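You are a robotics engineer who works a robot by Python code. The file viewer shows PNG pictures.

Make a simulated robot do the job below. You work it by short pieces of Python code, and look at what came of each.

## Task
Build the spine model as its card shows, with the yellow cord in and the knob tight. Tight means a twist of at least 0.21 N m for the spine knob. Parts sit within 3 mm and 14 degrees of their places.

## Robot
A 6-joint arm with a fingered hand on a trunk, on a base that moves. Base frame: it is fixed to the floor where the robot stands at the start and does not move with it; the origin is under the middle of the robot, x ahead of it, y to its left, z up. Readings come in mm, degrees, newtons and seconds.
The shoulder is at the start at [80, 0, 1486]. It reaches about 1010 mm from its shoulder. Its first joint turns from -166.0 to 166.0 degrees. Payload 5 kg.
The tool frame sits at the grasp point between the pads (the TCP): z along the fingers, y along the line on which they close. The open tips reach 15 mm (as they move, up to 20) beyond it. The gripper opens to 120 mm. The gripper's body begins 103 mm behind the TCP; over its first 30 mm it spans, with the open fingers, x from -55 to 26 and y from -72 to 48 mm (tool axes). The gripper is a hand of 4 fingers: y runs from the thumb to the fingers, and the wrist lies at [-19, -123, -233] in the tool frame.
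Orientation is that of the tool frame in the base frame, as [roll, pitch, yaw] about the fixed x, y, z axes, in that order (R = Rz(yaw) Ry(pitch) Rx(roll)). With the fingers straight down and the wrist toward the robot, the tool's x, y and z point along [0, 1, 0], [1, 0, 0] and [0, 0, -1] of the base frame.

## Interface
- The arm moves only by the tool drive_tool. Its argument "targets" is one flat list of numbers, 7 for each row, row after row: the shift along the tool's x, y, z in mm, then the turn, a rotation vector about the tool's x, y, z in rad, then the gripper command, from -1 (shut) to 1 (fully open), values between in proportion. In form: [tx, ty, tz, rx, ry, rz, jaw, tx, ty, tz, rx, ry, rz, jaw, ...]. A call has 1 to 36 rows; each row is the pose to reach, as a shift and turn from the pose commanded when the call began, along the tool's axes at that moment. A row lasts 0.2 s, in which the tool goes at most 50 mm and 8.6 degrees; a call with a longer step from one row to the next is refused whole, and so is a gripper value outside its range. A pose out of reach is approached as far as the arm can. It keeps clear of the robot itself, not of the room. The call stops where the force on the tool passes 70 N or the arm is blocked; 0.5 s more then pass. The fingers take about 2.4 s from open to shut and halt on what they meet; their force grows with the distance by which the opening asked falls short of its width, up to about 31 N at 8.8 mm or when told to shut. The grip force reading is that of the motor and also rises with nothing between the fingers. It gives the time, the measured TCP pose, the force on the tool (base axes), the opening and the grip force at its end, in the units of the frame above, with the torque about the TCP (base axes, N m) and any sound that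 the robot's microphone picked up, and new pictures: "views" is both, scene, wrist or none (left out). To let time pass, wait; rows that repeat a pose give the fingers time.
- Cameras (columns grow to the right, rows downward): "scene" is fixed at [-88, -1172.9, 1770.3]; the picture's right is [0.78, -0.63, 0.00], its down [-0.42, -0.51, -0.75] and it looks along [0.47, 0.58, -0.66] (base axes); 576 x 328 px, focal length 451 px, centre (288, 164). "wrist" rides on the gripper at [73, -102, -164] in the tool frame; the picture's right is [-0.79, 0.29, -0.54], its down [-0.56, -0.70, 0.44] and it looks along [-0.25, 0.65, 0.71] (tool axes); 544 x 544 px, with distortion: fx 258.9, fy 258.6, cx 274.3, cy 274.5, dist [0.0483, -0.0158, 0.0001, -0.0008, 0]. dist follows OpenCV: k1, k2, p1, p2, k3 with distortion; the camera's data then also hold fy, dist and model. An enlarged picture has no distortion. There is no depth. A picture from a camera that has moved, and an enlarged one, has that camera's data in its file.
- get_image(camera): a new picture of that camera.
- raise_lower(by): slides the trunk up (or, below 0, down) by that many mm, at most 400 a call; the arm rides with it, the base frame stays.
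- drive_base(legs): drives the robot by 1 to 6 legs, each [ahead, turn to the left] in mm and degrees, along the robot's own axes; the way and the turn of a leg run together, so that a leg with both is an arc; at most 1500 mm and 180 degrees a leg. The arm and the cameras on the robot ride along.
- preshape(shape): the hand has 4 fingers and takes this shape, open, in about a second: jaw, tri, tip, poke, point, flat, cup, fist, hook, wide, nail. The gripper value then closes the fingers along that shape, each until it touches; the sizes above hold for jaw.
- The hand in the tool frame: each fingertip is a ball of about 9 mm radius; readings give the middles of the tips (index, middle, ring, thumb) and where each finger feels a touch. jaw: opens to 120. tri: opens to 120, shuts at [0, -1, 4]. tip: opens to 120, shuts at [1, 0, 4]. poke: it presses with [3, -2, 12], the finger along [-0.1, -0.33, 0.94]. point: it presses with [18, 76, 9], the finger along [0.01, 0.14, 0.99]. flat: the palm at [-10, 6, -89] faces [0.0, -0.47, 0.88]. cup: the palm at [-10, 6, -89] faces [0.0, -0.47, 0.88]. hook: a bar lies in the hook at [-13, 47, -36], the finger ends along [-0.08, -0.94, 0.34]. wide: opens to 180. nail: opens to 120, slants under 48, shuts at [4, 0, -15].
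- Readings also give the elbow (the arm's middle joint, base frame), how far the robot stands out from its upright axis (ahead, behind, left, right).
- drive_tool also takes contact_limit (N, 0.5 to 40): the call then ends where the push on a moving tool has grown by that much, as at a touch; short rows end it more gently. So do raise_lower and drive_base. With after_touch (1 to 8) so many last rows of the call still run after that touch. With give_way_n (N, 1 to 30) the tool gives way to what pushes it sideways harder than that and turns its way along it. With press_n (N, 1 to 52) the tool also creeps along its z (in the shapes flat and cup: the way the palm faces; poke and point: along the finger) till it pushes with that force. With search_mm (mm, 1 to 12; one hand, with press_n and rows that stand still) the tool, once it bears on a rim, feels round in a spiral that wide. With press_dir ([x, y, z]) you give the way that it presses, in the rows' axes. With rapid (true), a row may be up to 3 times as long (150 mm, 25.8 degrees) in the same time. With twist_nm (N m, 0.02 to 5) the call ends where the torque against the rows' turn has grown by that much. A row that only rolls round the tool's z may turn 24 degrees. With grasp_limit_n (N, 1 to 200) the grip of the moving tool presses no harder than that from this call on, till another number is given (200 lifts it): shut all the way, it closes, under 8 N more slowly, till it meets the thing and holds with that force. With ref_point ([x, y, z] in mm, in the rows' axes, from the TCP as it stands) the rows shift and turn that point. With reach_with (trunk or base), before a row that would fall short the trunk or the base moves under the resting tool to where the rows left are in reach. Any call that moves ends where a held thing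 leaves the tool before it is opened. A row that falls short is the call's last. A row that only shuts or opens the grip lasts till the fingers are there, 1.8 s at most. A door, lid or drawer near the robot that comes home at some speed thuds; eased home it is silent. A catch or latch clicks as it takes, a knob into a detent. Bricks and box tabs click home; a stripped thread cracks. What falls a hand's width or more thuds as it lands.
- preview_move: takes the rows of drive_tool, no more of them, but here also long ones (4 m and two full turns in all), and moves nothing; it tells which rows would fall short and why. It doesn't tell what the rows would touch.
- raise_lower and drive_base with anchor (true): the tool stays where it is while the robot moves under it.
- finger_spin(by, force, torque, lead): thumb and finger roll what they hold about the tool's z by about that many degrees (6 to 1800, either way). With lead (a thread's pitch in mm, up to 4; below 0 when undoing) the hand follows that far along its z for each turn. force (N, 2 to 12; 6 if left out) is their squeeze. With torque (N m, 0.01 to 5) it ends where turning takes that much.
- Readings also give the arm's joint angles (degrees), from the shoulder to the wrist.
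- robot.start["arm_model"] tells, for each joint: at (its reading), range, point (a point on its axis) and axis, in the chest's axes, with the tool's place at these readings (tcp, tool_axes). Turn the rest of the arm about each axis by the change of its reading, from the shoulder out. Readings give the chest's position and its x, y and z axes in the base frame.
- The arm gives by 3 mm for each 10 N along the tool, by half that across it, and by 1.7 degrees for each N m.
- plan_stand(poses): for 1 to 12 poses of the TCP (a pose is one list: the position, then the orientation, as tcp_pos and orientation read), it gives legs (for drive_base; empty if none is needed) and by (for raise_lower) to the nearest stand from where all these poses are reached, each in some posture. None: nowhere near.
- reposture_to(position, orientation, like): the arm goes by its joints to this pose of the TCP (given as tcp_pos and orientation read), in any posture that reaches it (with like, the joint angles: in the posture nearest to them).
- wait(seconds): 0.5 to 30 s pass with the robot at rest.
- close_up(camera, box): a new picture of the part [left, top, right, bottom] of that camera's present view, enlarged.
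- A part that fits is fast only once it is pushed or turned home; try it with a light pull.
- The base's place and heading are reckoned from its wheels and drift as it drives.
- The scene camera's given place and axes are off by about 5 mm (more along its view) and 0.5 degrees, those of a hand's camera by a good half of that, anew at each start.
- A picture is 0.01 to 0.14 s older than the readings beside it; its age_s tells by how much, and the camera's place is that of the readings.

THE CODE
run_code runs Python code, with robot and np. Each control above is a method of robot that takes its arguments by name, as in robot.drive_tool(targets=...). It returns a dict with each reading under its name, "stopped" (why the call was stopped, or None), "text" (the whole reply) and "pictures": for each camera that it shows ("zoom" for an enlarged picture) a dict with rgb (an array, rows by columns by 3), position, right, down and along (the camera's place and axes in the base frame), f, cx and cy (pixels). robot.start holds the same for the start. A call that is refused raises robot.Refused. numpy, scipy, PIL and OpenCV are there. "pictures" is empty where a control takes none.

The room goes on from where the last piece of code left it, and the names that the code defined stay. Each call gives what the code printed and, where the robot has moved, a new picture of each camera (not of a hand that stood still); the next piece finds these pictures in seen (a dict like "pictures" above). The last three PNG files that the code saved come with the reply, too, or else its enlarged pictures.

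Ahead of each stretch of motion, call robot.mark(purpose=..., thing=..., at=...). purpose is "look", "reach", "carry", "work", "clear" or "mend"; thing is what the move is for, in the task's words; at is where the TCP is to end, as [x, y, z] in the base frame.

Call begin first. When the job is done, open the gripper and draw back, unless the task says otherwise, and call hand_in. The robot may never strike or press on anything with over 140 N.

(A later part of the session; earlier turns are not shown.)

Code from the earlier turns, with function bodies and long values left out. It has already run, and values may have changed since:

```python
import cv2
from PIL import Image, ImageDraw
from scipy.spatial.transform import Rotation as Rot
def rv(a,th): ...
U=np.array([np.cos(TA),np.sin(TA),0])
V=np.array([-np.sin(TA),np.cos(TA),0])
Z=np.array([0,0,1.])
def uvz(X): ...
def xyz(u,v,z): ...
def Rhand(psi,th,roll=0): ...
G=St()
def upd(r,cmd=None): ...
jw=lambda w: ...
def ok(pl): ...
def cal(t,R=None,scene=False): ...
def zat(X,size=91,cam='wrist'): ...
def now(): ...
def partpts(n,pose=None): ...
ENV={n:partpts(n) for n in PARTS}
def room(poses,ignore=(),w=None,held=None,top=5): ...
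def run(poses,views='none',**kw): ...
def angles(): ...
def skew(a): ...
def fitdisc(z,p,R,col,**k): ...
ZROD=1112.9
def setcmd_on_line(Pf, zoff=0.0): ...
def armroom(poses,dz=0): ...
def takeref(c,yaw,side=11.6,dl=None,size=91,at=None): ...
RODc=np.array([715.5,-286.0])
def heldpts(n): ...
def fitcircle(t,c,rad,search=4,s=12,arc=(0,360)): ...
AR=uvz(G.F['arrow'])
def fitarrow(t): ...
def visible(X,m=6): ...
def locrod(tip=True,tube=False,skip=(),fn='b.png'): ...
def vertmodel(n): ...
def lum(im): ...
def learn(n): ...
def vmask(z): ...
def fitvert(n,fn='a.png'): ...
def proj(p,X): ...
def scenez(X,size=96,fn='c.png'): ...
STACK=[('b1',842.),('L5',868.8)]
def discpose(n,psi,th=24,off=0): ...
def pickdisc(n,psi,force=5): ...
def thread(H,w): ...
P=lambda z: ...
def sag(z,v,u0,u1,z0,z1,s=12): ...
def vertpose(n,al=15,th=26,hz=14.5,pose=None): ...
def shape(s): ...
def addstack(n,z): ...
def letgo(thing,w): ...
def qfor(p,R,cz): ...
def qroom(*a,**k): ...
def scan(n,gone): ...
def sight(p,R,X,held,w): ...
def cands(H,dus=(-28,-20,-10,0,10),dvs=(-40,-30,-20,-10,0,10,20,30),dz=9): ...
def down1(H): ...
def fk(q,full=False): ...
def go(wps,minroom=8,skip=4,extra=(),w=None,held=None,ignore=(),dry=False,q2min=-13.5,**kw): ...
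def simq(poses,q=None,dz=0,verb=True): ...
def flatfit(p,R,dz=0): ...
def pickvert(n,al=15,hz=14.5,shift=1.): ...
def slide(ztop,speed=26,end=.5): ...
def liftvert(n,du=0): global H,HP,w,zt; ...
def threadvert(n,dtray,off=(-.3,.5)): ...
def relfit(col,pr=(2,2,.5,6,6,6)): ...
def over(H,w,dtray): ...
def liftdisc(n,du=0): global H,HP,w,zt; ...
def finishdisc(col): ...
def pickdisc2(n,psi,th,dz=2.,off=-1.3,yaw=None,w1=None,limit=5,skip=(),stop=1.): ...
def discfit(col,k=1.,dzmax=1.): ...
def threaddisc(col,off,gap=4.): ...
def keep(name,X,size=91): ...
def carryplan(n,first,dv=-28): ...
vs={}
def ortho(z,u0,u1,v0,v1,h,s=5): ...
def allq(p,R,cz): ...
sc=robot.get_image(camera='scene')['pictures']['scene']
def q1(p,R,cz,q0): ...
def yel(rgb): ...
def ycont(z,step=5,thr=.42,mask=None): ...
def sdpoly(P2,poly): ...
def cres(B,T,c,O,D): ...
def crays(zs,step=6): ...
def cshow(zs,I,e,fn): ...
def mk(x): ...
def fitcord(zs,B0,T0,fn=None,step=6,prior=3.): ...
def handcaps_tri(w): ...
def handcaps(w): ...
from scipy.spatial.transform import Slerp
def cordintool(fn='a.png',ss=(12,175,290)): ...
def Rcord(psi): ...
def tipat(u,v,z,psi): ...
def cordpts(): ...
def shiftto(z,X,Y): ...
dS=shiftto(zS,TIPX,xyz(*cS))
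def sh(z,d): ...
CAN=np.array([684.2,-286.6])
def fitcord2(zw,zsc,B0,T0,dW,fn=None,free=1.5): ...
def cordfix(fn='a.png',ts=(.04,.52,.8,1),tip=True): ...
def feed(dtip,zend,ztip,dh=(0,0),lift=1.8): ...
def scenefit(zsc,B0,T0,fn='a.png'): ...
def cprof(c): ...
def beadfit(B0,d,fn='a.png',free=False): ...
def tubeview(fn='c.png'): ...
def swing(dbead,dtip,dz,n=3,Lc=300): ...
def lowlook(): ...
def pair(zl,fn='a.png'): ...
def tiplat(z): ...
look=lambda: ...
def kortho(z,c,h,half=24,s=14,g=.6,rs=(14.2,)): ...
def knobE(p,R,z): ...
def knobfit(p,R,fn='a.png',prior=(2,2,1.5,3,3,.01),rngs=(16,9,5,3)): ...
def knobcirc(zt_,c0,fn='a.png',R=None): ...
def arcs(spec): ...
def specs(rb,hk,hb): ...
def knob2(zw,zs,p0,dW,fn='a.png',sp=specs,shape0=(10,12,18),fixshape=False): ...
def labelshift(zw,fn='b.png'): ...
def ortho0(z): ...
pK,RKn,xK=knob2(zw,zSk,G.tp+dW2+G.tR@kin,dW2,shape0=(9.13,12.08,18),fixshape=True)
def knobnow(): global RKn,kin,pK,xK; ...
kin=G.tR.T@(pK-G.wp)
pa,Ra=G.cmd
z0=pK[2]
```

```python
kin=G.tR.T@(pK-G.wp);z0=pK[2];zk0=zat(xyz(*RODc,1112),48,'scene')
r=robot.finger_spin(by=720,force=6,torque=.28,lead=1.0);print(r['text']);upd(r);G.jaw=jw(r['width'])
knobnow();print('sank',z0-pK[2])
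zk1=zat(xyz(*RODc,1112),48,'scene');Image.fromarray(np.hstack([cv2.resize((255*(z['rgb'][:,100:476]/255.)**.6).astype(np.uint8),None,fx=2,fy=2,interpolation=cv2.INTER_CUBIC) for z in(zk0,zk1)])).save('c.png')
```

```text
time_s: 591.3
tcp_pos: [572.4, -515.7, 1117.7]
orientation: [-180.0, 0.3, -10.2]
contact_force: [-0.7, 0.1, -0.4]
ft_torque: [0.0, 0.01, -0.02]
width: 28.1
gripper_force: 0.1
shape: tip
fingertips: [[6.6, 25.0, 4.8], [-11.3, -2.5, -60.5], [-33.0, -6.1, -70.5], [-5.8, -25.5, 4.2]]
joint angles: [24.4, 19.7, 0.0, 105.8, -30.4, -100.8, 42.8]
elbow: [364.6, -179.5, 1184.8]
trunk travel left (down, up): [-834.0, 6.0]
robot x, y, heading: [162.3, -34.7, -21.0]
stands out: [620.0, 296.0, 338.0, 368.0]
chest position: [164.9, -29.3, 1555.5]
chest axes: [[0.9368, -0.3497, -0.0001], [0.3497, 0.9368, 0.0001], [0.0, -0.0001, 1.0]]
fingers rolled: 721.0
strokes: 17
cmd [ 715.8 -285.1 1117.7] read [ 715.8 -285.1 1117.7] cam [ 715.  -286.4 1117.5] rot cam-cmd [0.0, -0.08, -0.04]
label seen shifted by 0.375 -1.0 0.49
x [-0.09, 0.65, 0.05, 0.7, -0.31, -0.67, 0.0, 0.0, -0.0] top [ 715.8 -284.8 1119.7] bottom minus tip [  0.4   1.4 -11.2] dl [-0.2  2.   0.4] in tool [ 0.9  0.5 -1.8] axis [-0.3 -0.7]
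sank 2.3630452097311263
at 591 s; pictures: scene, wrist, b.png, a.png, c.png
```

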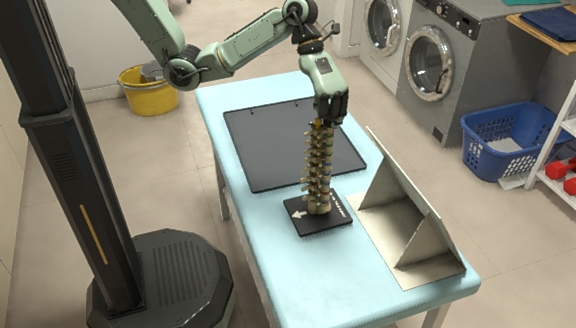

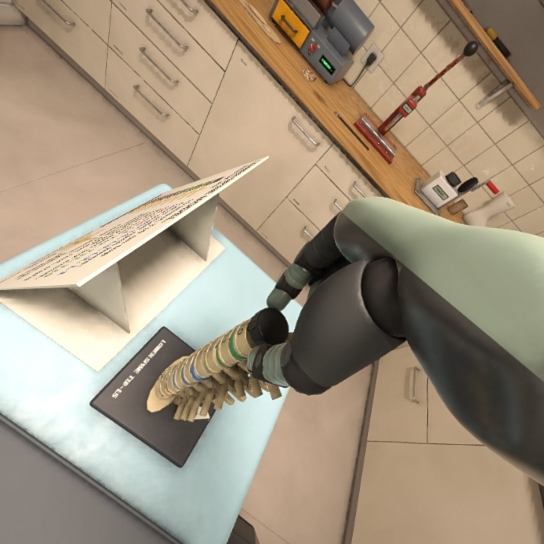

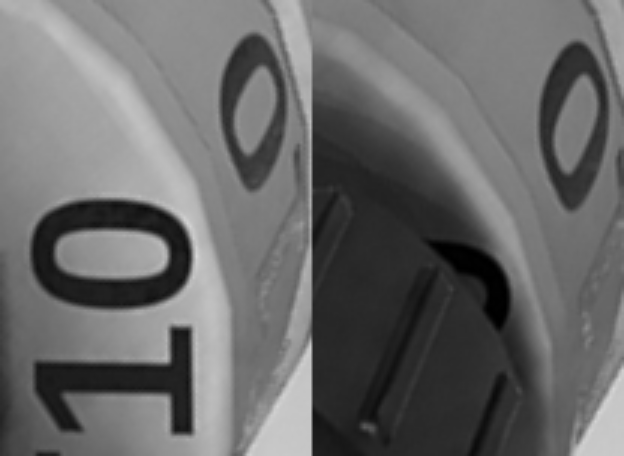

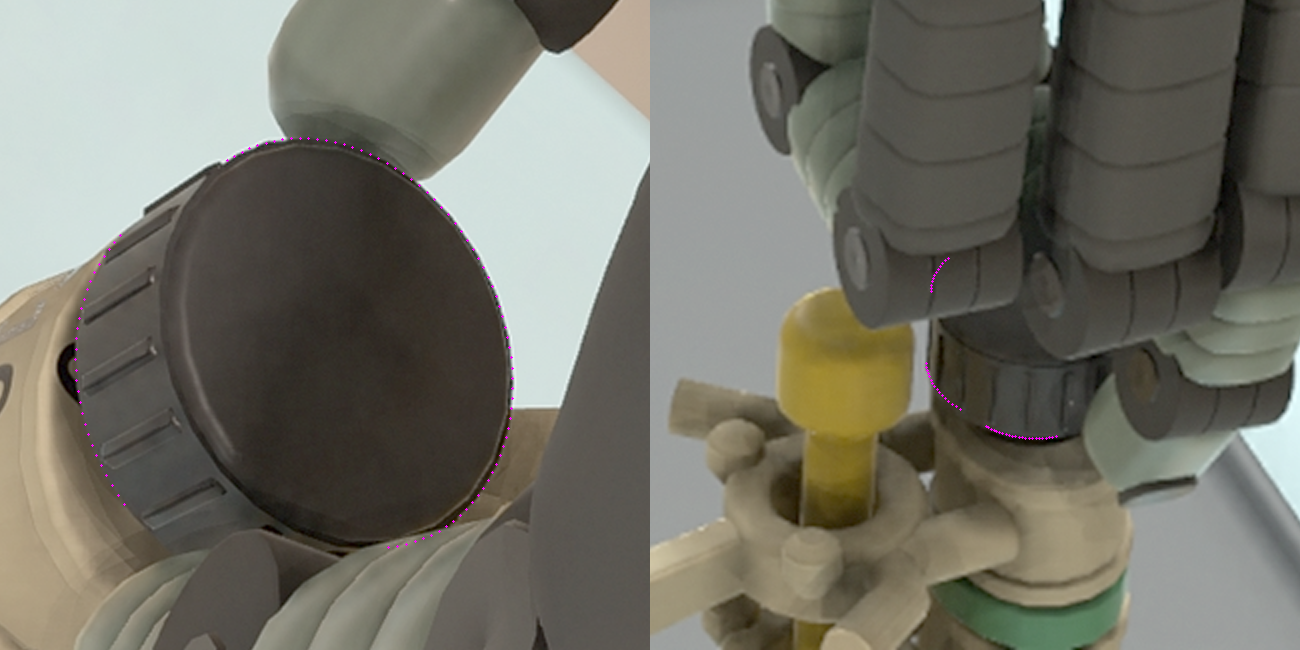

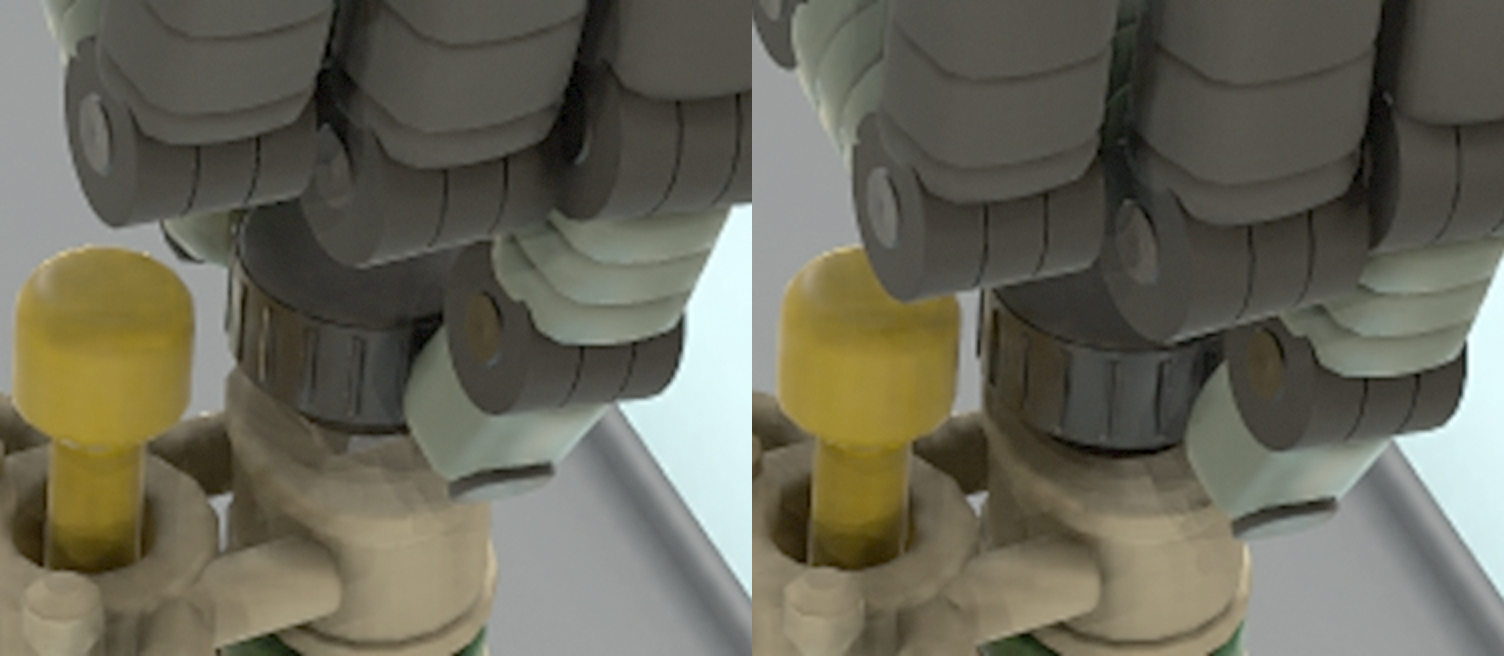

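```python
r=robot.finger_spin(by=1250,force=7,torque=.28,lead=1.25);print(r['text']);upd(r);G.jaw=jw(r['width']);now()
zk2=zat(xyz(*RODc,1112),48,'scene');Image.fromarray(np.hstack([cv2.resize((255*(z['rgb'][:,100:476]/255.)**.6).astype(np.uint8),None,fx=2,fy=2,interpolation=cv2.INTER_CUBIC) for z in(zk1,zk2)])).save('c.png')
zw2=zat(xyz(*RODc,1108),100);Image.fromarray(cv2.resize((255*(zw2['rgb']/255.)**.7).astype(np.uint8),None,fx=1.6,fy=1.6,interpolation=cv2.INTER_CUBIC)).save('a.png')
```

```text
Traceback (most recent call last):
  File "code242", line 1, in <module>
    r=robot.finger_spin(by=1250,force=7,torque=.28,lead=1.25);print(r['text']);upd(r);G.jaw=jw(r['width']);now()
Refused: the controller broke the call off; the robot may have moved
at 677 s; pictures: scene, wrist
```

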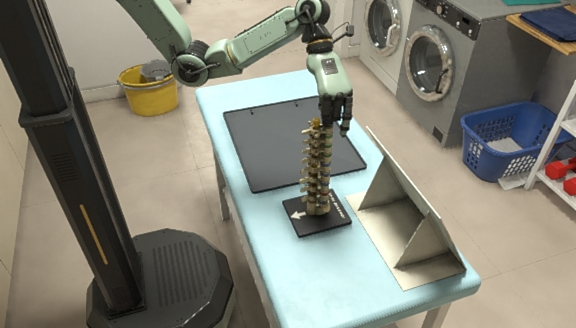

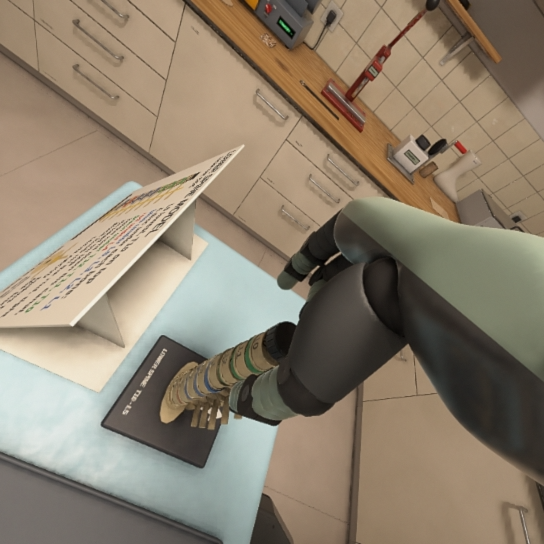

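```python
r=robot.wait(seconds=.5);print(r['text']);upd(r);G.jaw=jw(r['width']);now();print(uvz(G.p),'psi',np.degrees(np.arctan2(G.R[:,0]@V,G.R[:,0]@U)))
zk2=zat(xyz(*RODc,1112),48,'scene');Image.fromarray(np.hstack([cv2.resize((255*(z['rgb'][:,100:476]/255.)**.6).astype(np.uint8),None,fx=2,fy=2,interpolation=cv2.INTER_CUBIC) for z in(zk1,zk2)])).save('c.png')
zw2=zat(xyz(*RODc,1098),110);Image.fromarray(cv2.resize((255*(zw2['rgb']/255.)**.7).astype(np.uint8),None,fx=1.8,fy=1.8,interpolation=cv2.INTER_CUBIC)).save('a.png')
scenez(xyz(700,-286,980),230,'b.png')
```

```text
time_s: 677.9
tcp_pos: [581.5, -525.3, 1114.1]
orientation: [179.6, -0.1, -19.8]
contact_force: [0.3, 0.1, -0.1]
mean force: [0.0, -0.23, 0.14]
ft_torque: [0.0, 0.0, -0.04]
width: 86.1
gripper_force: 0.0
shape: tip
fingertips: [[0.9, 52.1, 4.9], [-11.1, -3.6, -56.6], [-33.6, -8.1, -64.9], [-0.1, -53.3, 2.3]]
joint angles: [22.8, 23.0, 0.0, 99.8, -34.8, -103.1, 52.4]
elbow: [382.5, -190.9, 1198.1]
trunk travel left (down, up): [-834.0, 6.0]
robot x, y, heading: [162.3, -34.7, -21.0]
stands out: [653.0, 296.0, 338.0, 386.0]
chest position: [164.9, -29.3, 1555.5]
chest axes: [[0.9368, -0.3497, -0.0001], [0.3497, 0.9368, 0.0001], [0.0, -0.0001, 1.0]]
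cmd [ 727.6 -290.9 1114.1] read [ 727.6 -290.9 1114.1] cam [ 726.9 -290.7 1114.4] rot cam-cmd [0.12, 0.01, -0.05]
[ 727.6 -290.9 1114.1] psi 0.5000000000000016
at 678 s; pictures: scene, wrist, c.png, a.png, b.png
```

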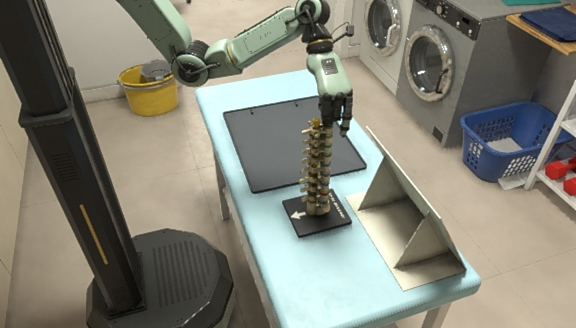

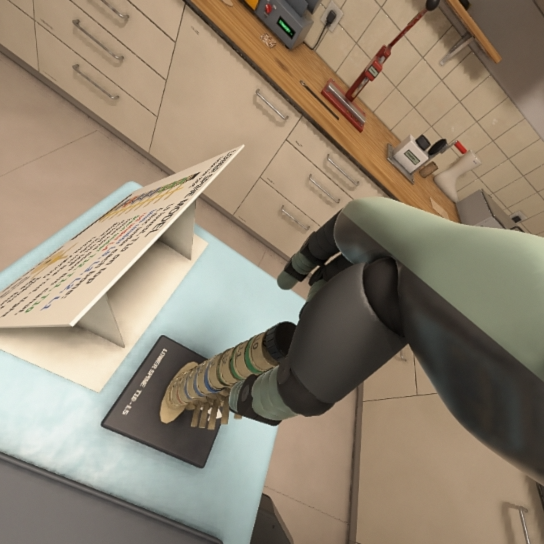

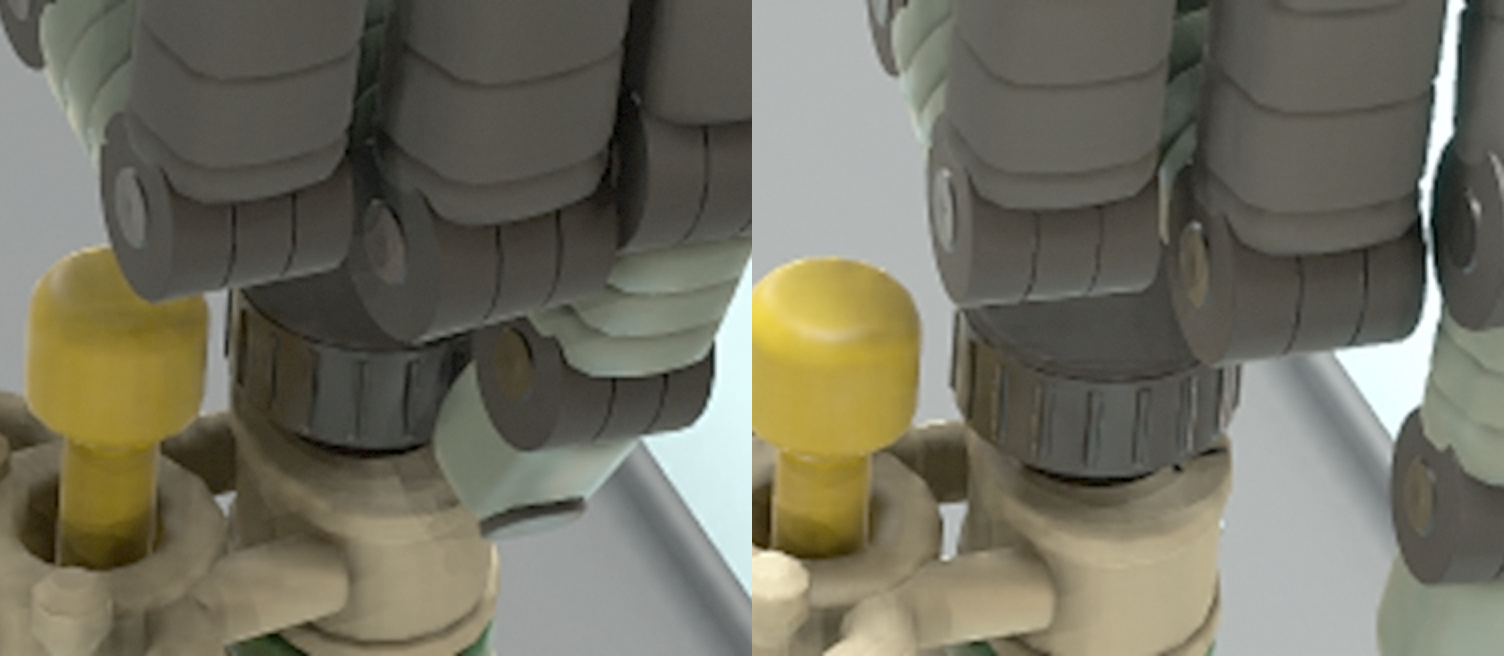

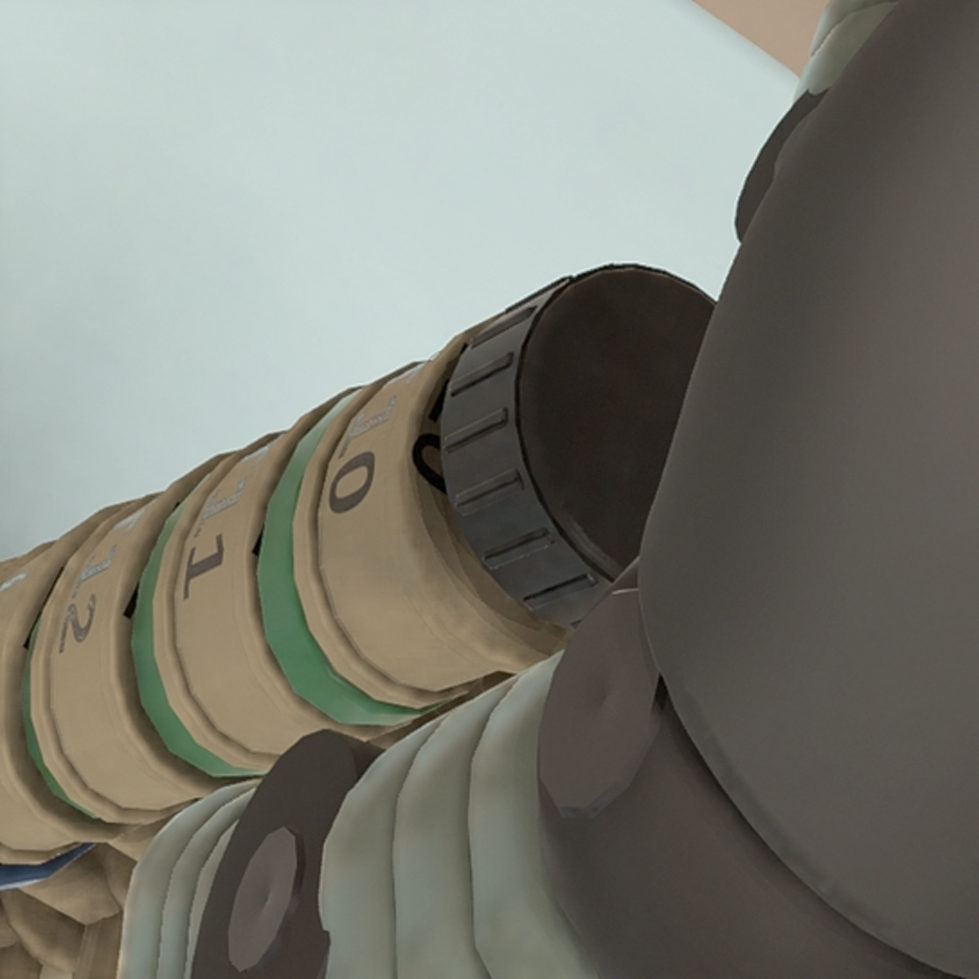

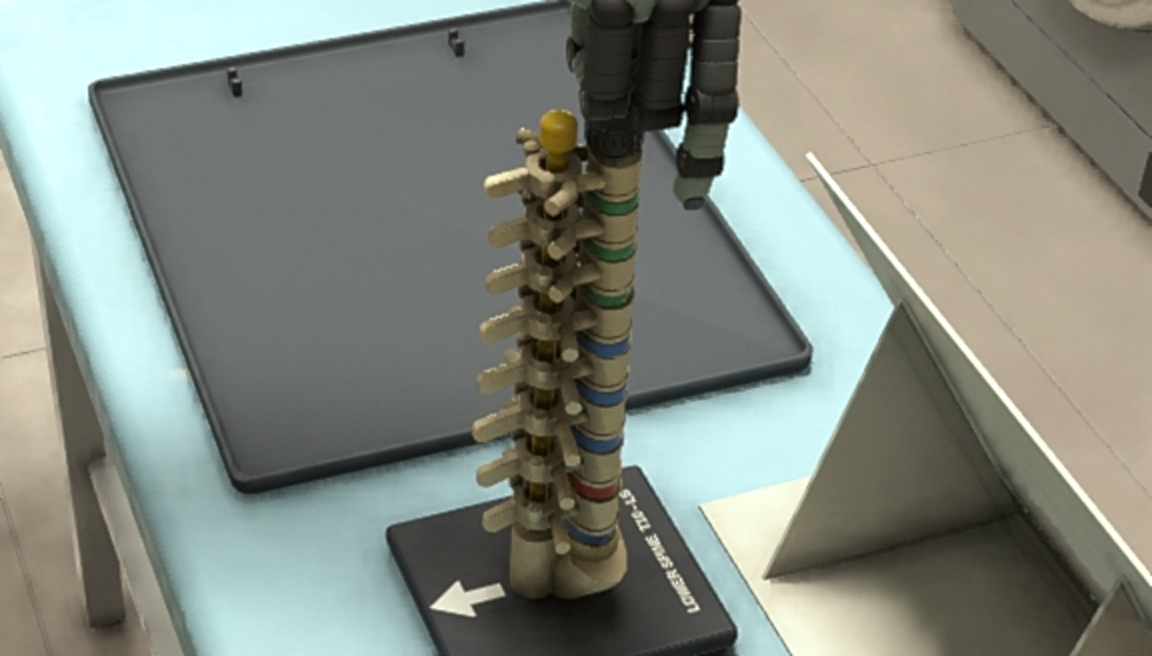

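```python
zb=sh(zat(xyz(700,-286,800),130,'scene'),dS)
old=cal(sc,scene=True);old=sh(old,dS)
print(AR,uvz(G.F['arrow']))
Image.fromarray(np.hstack([ortho(z,625,800,-385,-190,AR[2],4.5) for z in(old,zb)])).save('a.png')
zwb=[zat(xyz(760,-286,790),120)]
Image.fromarray(np.hstack([ortho(cal(vs['card']['full'],vs['card']['R']),625,800,-385,-190,AR[2],4.5),ortho(zat(xyz(730,-286,790),170),625,800,-385,-190,AR[2],4.5)])).save('b.png')
Image.fromarray(np.hstack([kortho(zw2,RODc,1116.5,rs=(14.92,)),kortho(sh(zk2,dS),RODc,1116.5,rs=(14.92,))])).save('c.png')
```

```text
[ 619.8 -287.9  790.1] [ 619.8 -287.9  790.1]
at 678 s; pictures: a.png, b.png, c.png
```

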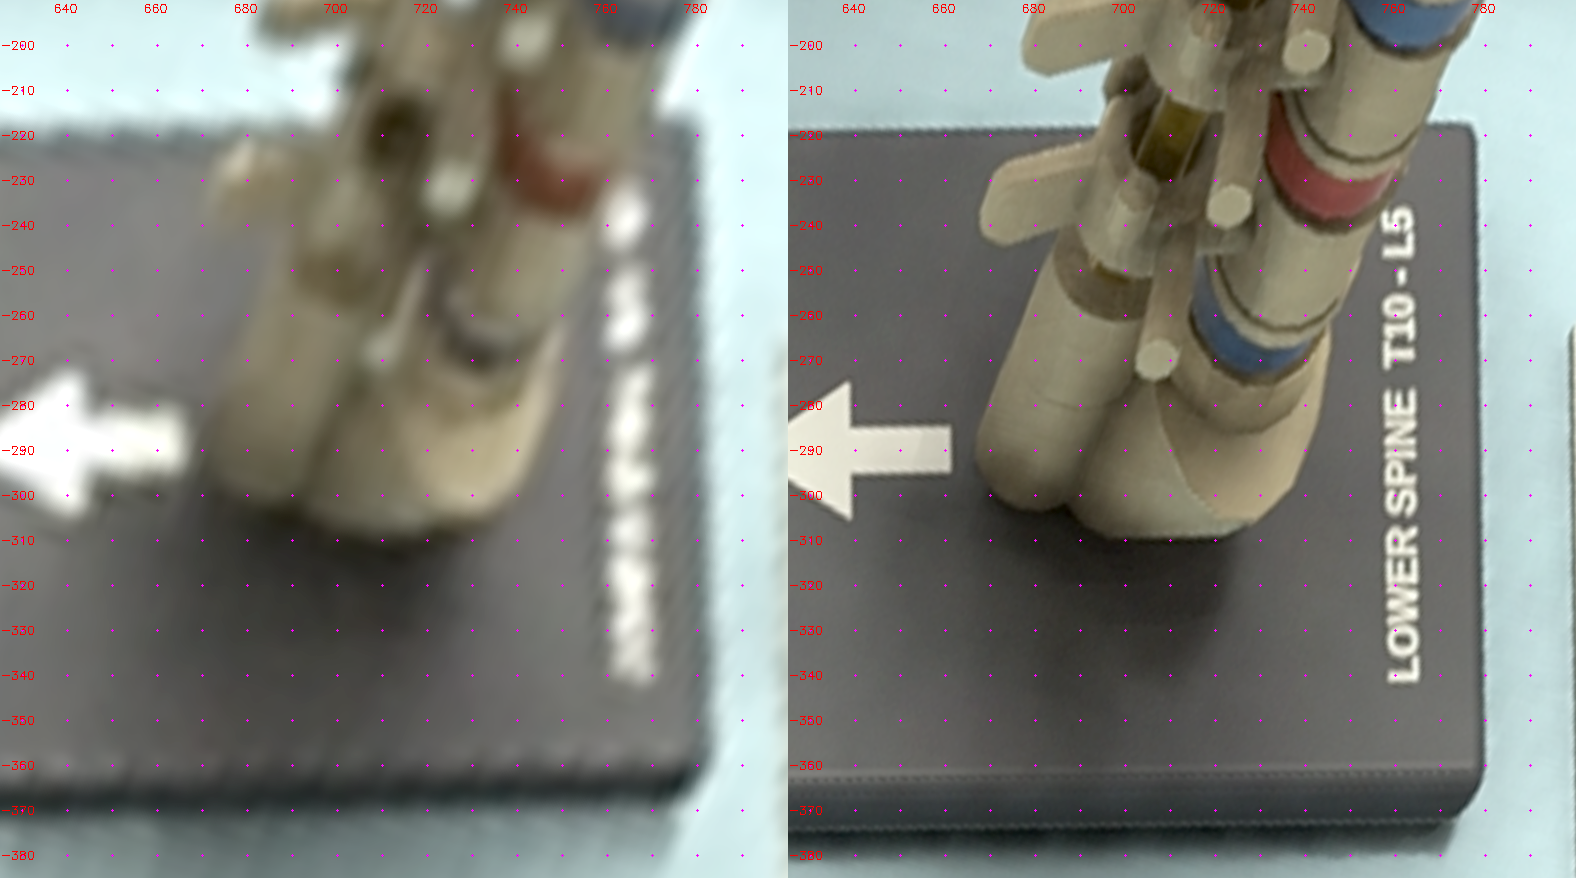

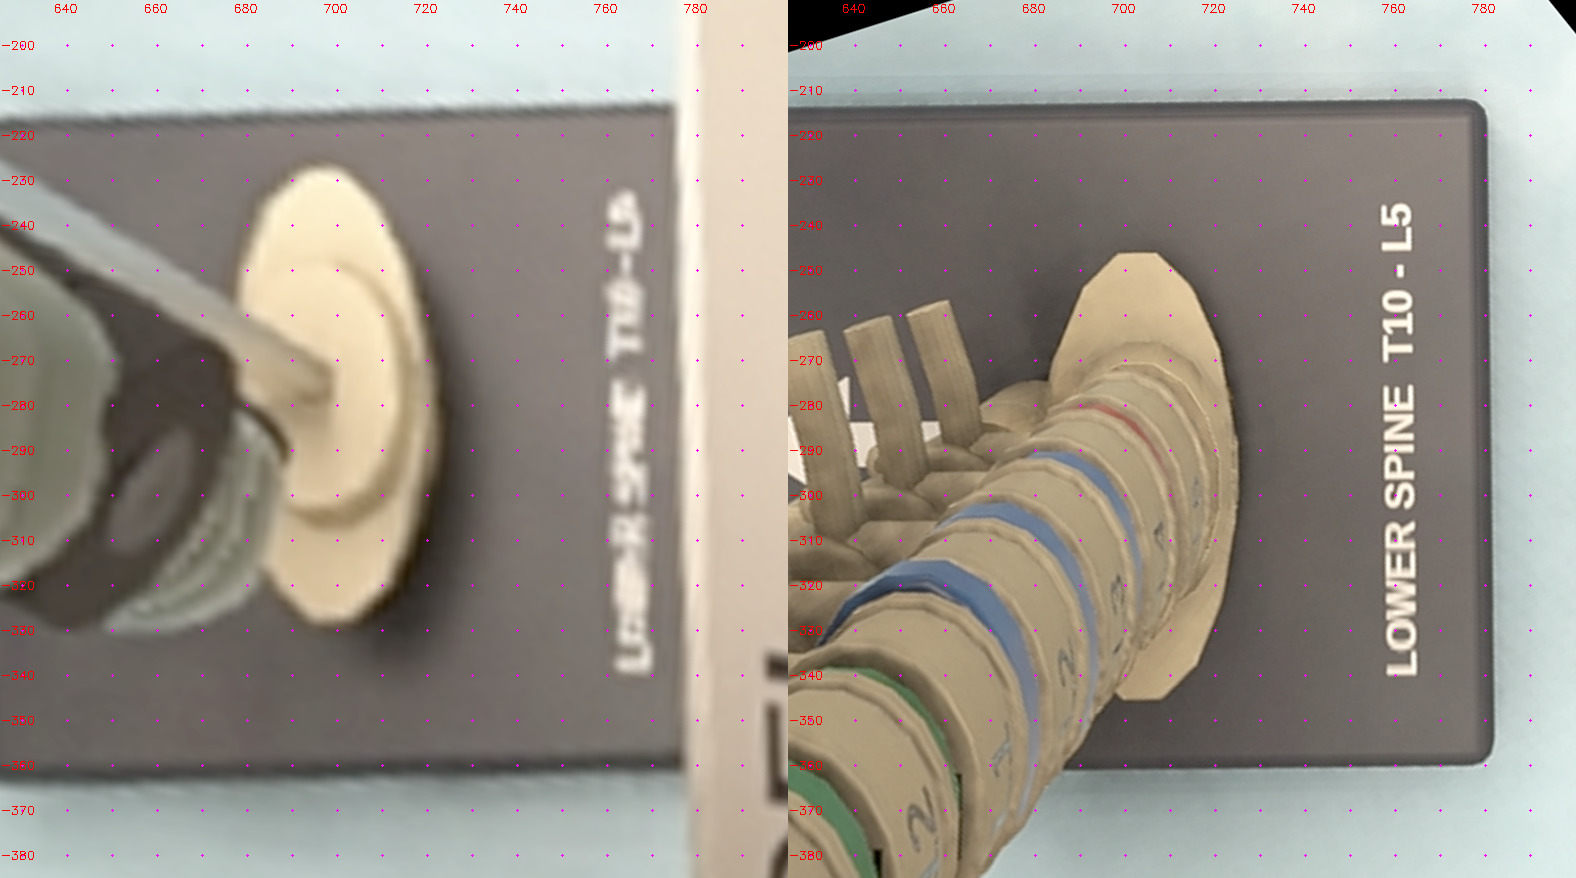

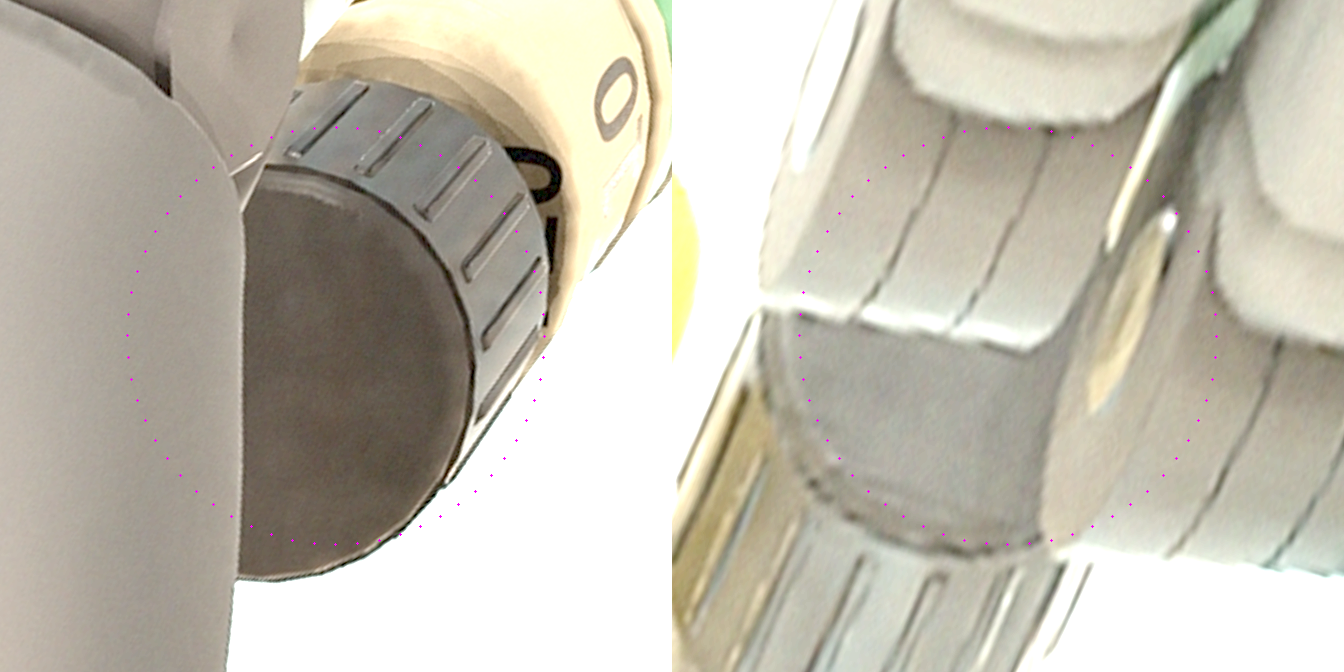

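```python
RODold=RODc.copy();RODc=np.array([712.3,-287.2]);CAN=CAN+np.array([-3.2,-.6]);TIPX=xyz(*RODc,ZROD)
ENV['stack']=np.vstack([partpts(m,(*RODc,q,0)) for m,q in STACK]);ENV.pop('rod',None)
ENV['cord']=np.array([[*xyz(CAN[0]+1.5,CAN[1],1124.7-s),5.] for s in np.arange(16,40,2.)]+[[*xyz(CAN[0]+1.5,CAN[1],1124.7-s),9.4] for s in(7,9)])
KN=xyz(*RODc,1116.8);ENV['knob']=np.array([[*(KN+U*11*np.cos(a)+V*11*np.sin(a)-Z*h),4.] for a in np.radians(np.arange(0,360,15)) for h in(3.5,8)])
G.dl=KN-xyz(710.1,-289.2,1115.6);G.wp=G.tp+G.dl;G.cmd=(G.wp.copy(),G.tR.copy());pa,Ra=G.cmd
RN=Rhand(24,0);pn=KN-RN@np.array([1.,.9,-2.2]);sl=Slerp([0,1],Rot.from_matrix([Ra,RN]))
pl=[(pa+(pn-pa)*t,sl(t).as_matrix(),jw(w_)) for t,w_ in((.12,78),(.38,68),(.66,58),(.89,49),(1,41),(1,40))];simq(pl)
room([(pn,Rhand(ps,0),-1) for ps in(24,10,0,-10,-18)],w=28,ignore=('knob',))
robot.mark(purpose='mend',thing='black knob',at=list(pn))
if room(pl)>2 and ok(pl):
    run(pl);now();knobcirc(-2.2,(1.,.9),'a.png');scenez(KN,64,'b.png')
```

```text
rows 6 ikerr 0.0 maxstep 6.4 min [  23.1   16.8    0.   101.   -33.6 -102.2   29.8] max [ 27.9  22.3   0.  109.6 -21.8 -95.3  50. ] end [ 27.9  16.8   0.  109.6 -21.8 -95.3  29.8]
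room [('stack', (4.0, 'index', 1)), ('cord', (10.0, 'thumb', 0)), ('card', (136.3, 'index', 0))]
room [('knob', (4.5, 'index', 5)), ('stack', (7.5, 'index', 5)), ('cord', (12.8, 'thumb', 5)), ('card', (128.9, 'index', 0))]
t 680.0 uvz [ 709.2 -287.8 1114.3] ori [180.0, -0.1, 3.7] F [0.0, 0.1, -0.4] T [-0.03, -0.01, 0.01] w 41.7 gf 2.7 q [28.0, 16.6, 0.0, 109.8, -21.8, -95.3, 29.7] stopped None
    fingertips: [[-0.5, 28.5, 4.7], [-11.1, -3.6, -56.6], [-33.6, -8.1, -64.9], [-0.3, -30.3, 3.1]]
    joints allow a turn about the tool's z of: [40.0, -120.0]
cmd [ 711.  -286.8 1114.6] read [ 709.2 -287.8 1114.3] cam [ 709.9 -289.  1113.5] rot cam-cmd [-0.05, 0.06, 0.0]
at 680 s; pictures: scene, wrist, a.png, b.png
```

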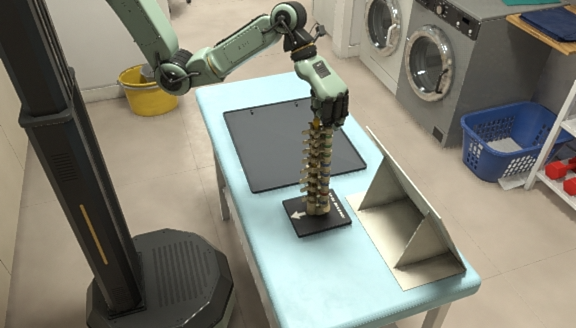

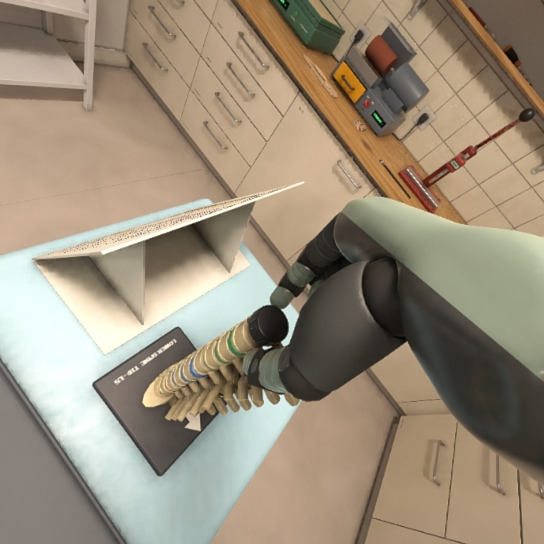

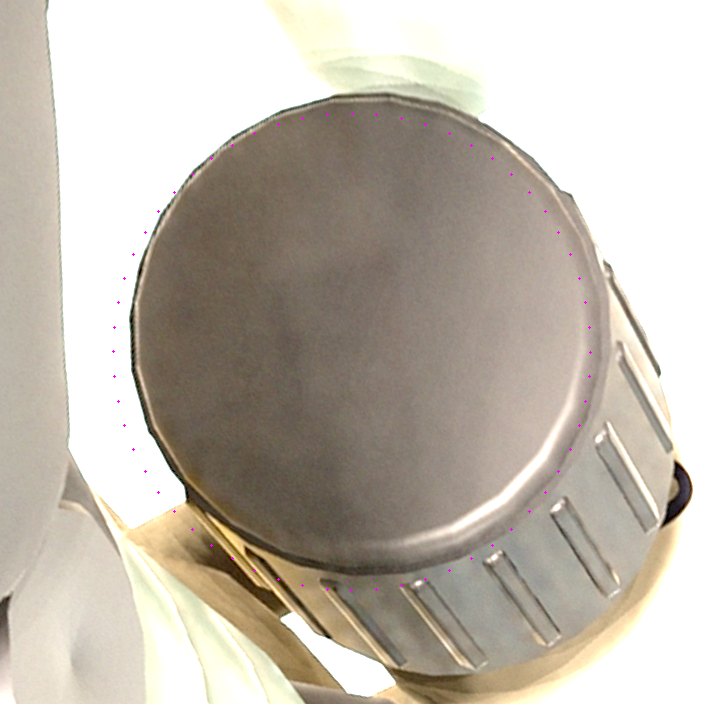

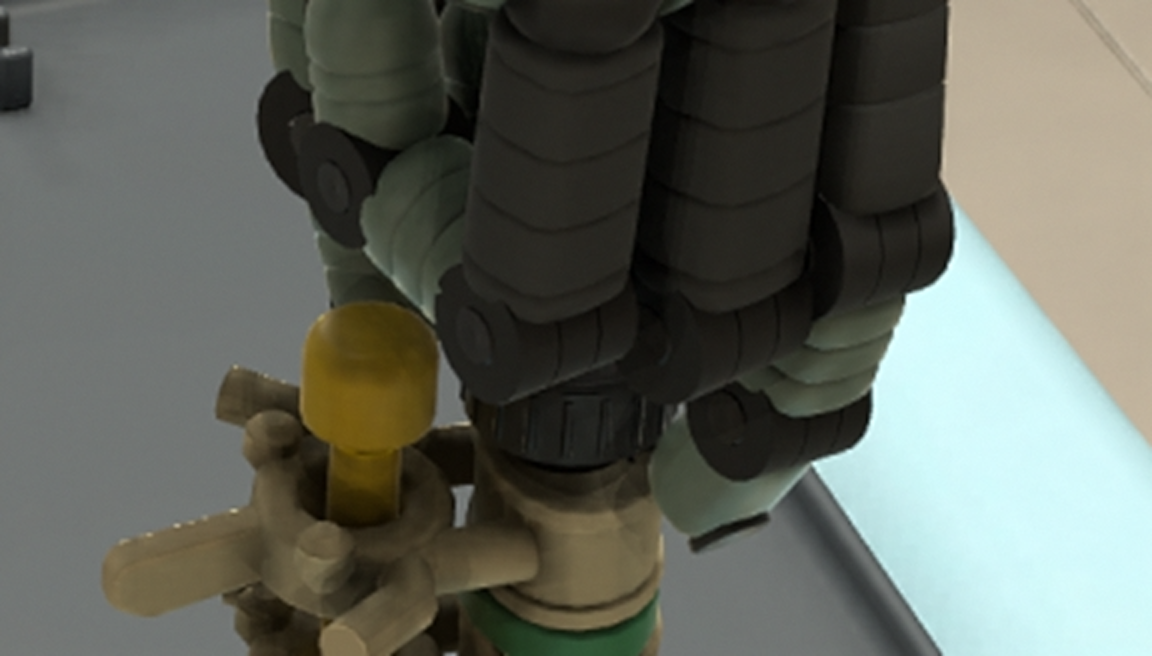

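```python
pa,Ra=G.cmd;pb=pa+Ra@np.array([1.4,.7,-.7])
robot.mark(purpose='work',thing='black knob',at=list(pb))
r=run([(pb,Ra,jw(35)),(pb,Ra,-1),(pb,Ra,-1),(pb,Ra,-1)],grasp_limit_n=24);now();angles();imA=knobcirc(-2.2,(1.,.9),'a.png');zA_=zat(xyz(*RODc,1108),100);scenez(KN,64,'b.png');print(r['text'][-400:])
```

```text
t 682.1 uvz [ 710.2 -288.6 1114.2] ori [-179.9, -0.1, 3.8] F [0.6, 0.3, 1.1] T [-0.02, 0.0, 0.06] w 23.4 gf 24.1 q [28.0, 16.8, 0.0, 109.6, -21.7, -95.3, 29.6] stopped None
    mean force: [0.04, -0.26, -0.05]
    fingertips: [[1.2, 18.4, 5.4], [-11.2, -4.3, -67.6], [-32.6, -6.8, -75.7], [-0.6, -22.1, 3.0]]
    touch: [[-0.6, 13.9, 5.2], -, -, [1.4, -15.2, 3.4]]
    joints allow a turn about the tool's z of: [40.0, -120.0]
cmd [ 712.6 -286.9 1115.3] read [ 710.2 -288.6 1114.2] cam [ 711.6 -288.1 1115.1] rot cam-cmd [0.13, 0.13, 0.0]
index normal down deg -2.4 len 4.9 contact rel tcp [  5.1 -12.9  -5.2]
thumb normal down deg 3.3 len 7.2 contact rel tcp [-4.9 14.5 -3.4]
 angles: [28.0, 16.8, 0.0, 109.6, -21.7, -95.3, 29.6]
elbow: [343.5, -173.7, 1174.2]
joints allow a turn about the tool's z of: [40.0, -120.0]
trunk travel left (down, up): [-834.0, 6.0]
robot x, y, heading: [162.3, -34.7, -21.0]
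stands out: [592.0, 296.0, 338.0, 378.0]
chest position: [164.9, -29.2, 1555.5]
chest axes: [[0.9369, -0.3497, -0.0001], [0.3497, 0.9369, 0.0001], [0.0001, -0.0001, 1.0]]
at 682 s; pictures: scene, wrist, a.png, b.png
```

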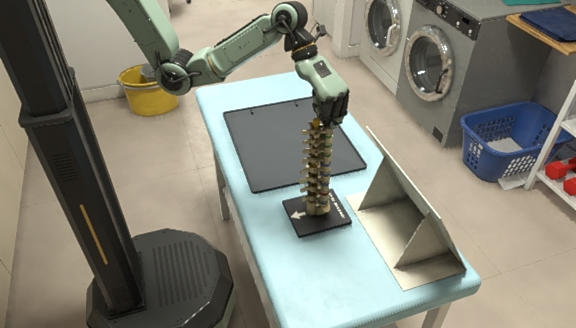

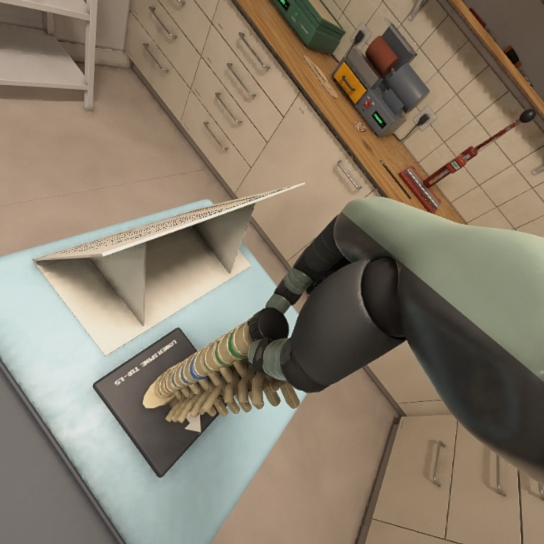

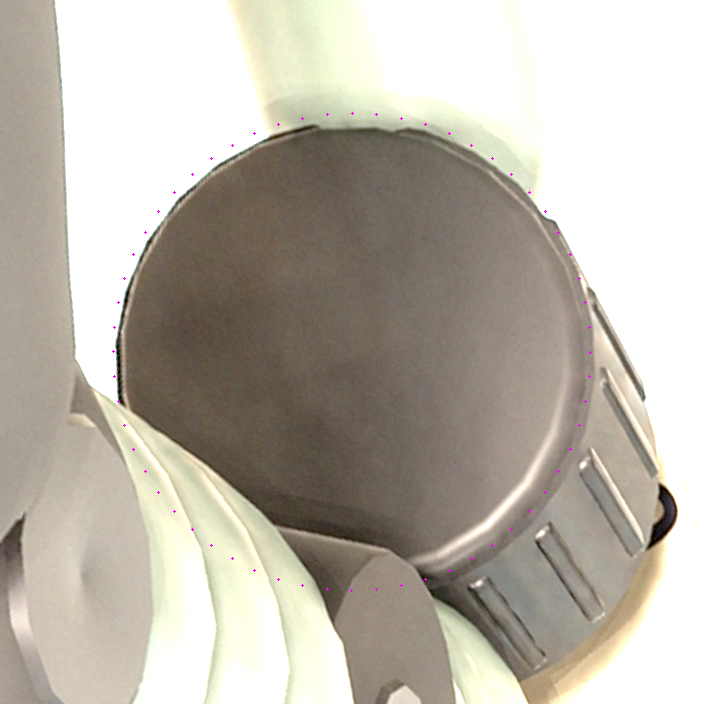

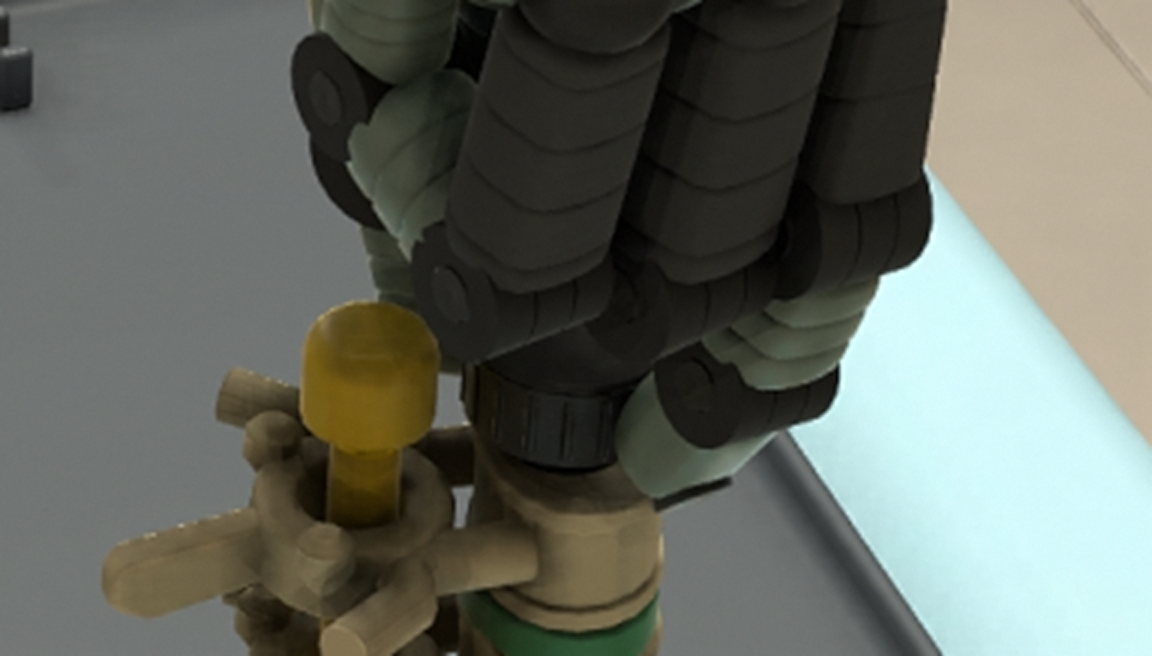

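```python
def twist(deg,lim,step=2.):
    pa,Ra=G.cmd;c=pa+Ra@np.array([.5,-.6,0]);n=int(np.ceil(abs(deg)/step));pl=[]
    for a in np.linspace(0,deg,n+1)[1:]:
        Q=rv(-Z,np.radians(a));pl.append((c+Q@(pa-c),Q@Ra,-1))
    if not ok(pl): return
    r=run(pl,**({'twist_nm':lim} if lim else {}));print('psi',round(np.degrees(np.arctan2(G.R[:,0]@V,G.R[:,0]@U)),1),'F uvz',uvz(np.array(r['contact_force'])),[l for l in r['text'].split('\n') if 'sound' in l or 'heard' in l]);return r
def knobworld(z,c=None,h=1110.8):
    c=RODc-uvz(G.dl)[:2] if c is None else c;return kortho(z,c,h-G.dl[2],rs=())
G.dl=xyz(1.8,1.2,.2)
r=twist(24,.25);now();zB_=zat(xyz(*RODc,1108),100);Image.fromarray(np.hstack([knobworld(zA_),knobworld(zB_)])).save('a.png');scenez(KN,64,'b.png')
```

```text
t 684.9 uvz [ 710.7 -288.6 1114.2] ori [179.9, 0.0, -8.6] F [-0.8, 1.0, 1.6] T [-0.02, 0.0, 0.32] w 21.8 gf 23.5 q [25.2, 18.7, 0.0, 106.6, -29.2, -99.4, 41.3] stopped stopped in row 8: the torque grew by the amount asked; the commanded pose is now the measured one
    fingertips: [[2.0, 18.6, 5.3], [-11.1, -1.5, -69.5], [-33.4, -4.8, -77.2], [-4.0, -22.3, 2.3]]
    touch: [[0.5, 14.3, 5.3], -, -, [-1.4, -16.6, 2.6]]
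    joints allow a turn about the tool's z of: [30.0, -130.0]
    stopped in row 8: the torque grew by the amount asked; the commanded pose is now the measured one
psi 11.7 F uvz [-1.1  0.7  1.6] []
cmd [ 710.7 -288.6 1114.2] read [ 710.7 -288.6 1114.2] cam [ 712.2 -289.3 1114.5] rot cam-cmd [-0.06, -0.02, -0.16]
at 685 s; pictures: scene, wrist, a.png, b.png
```

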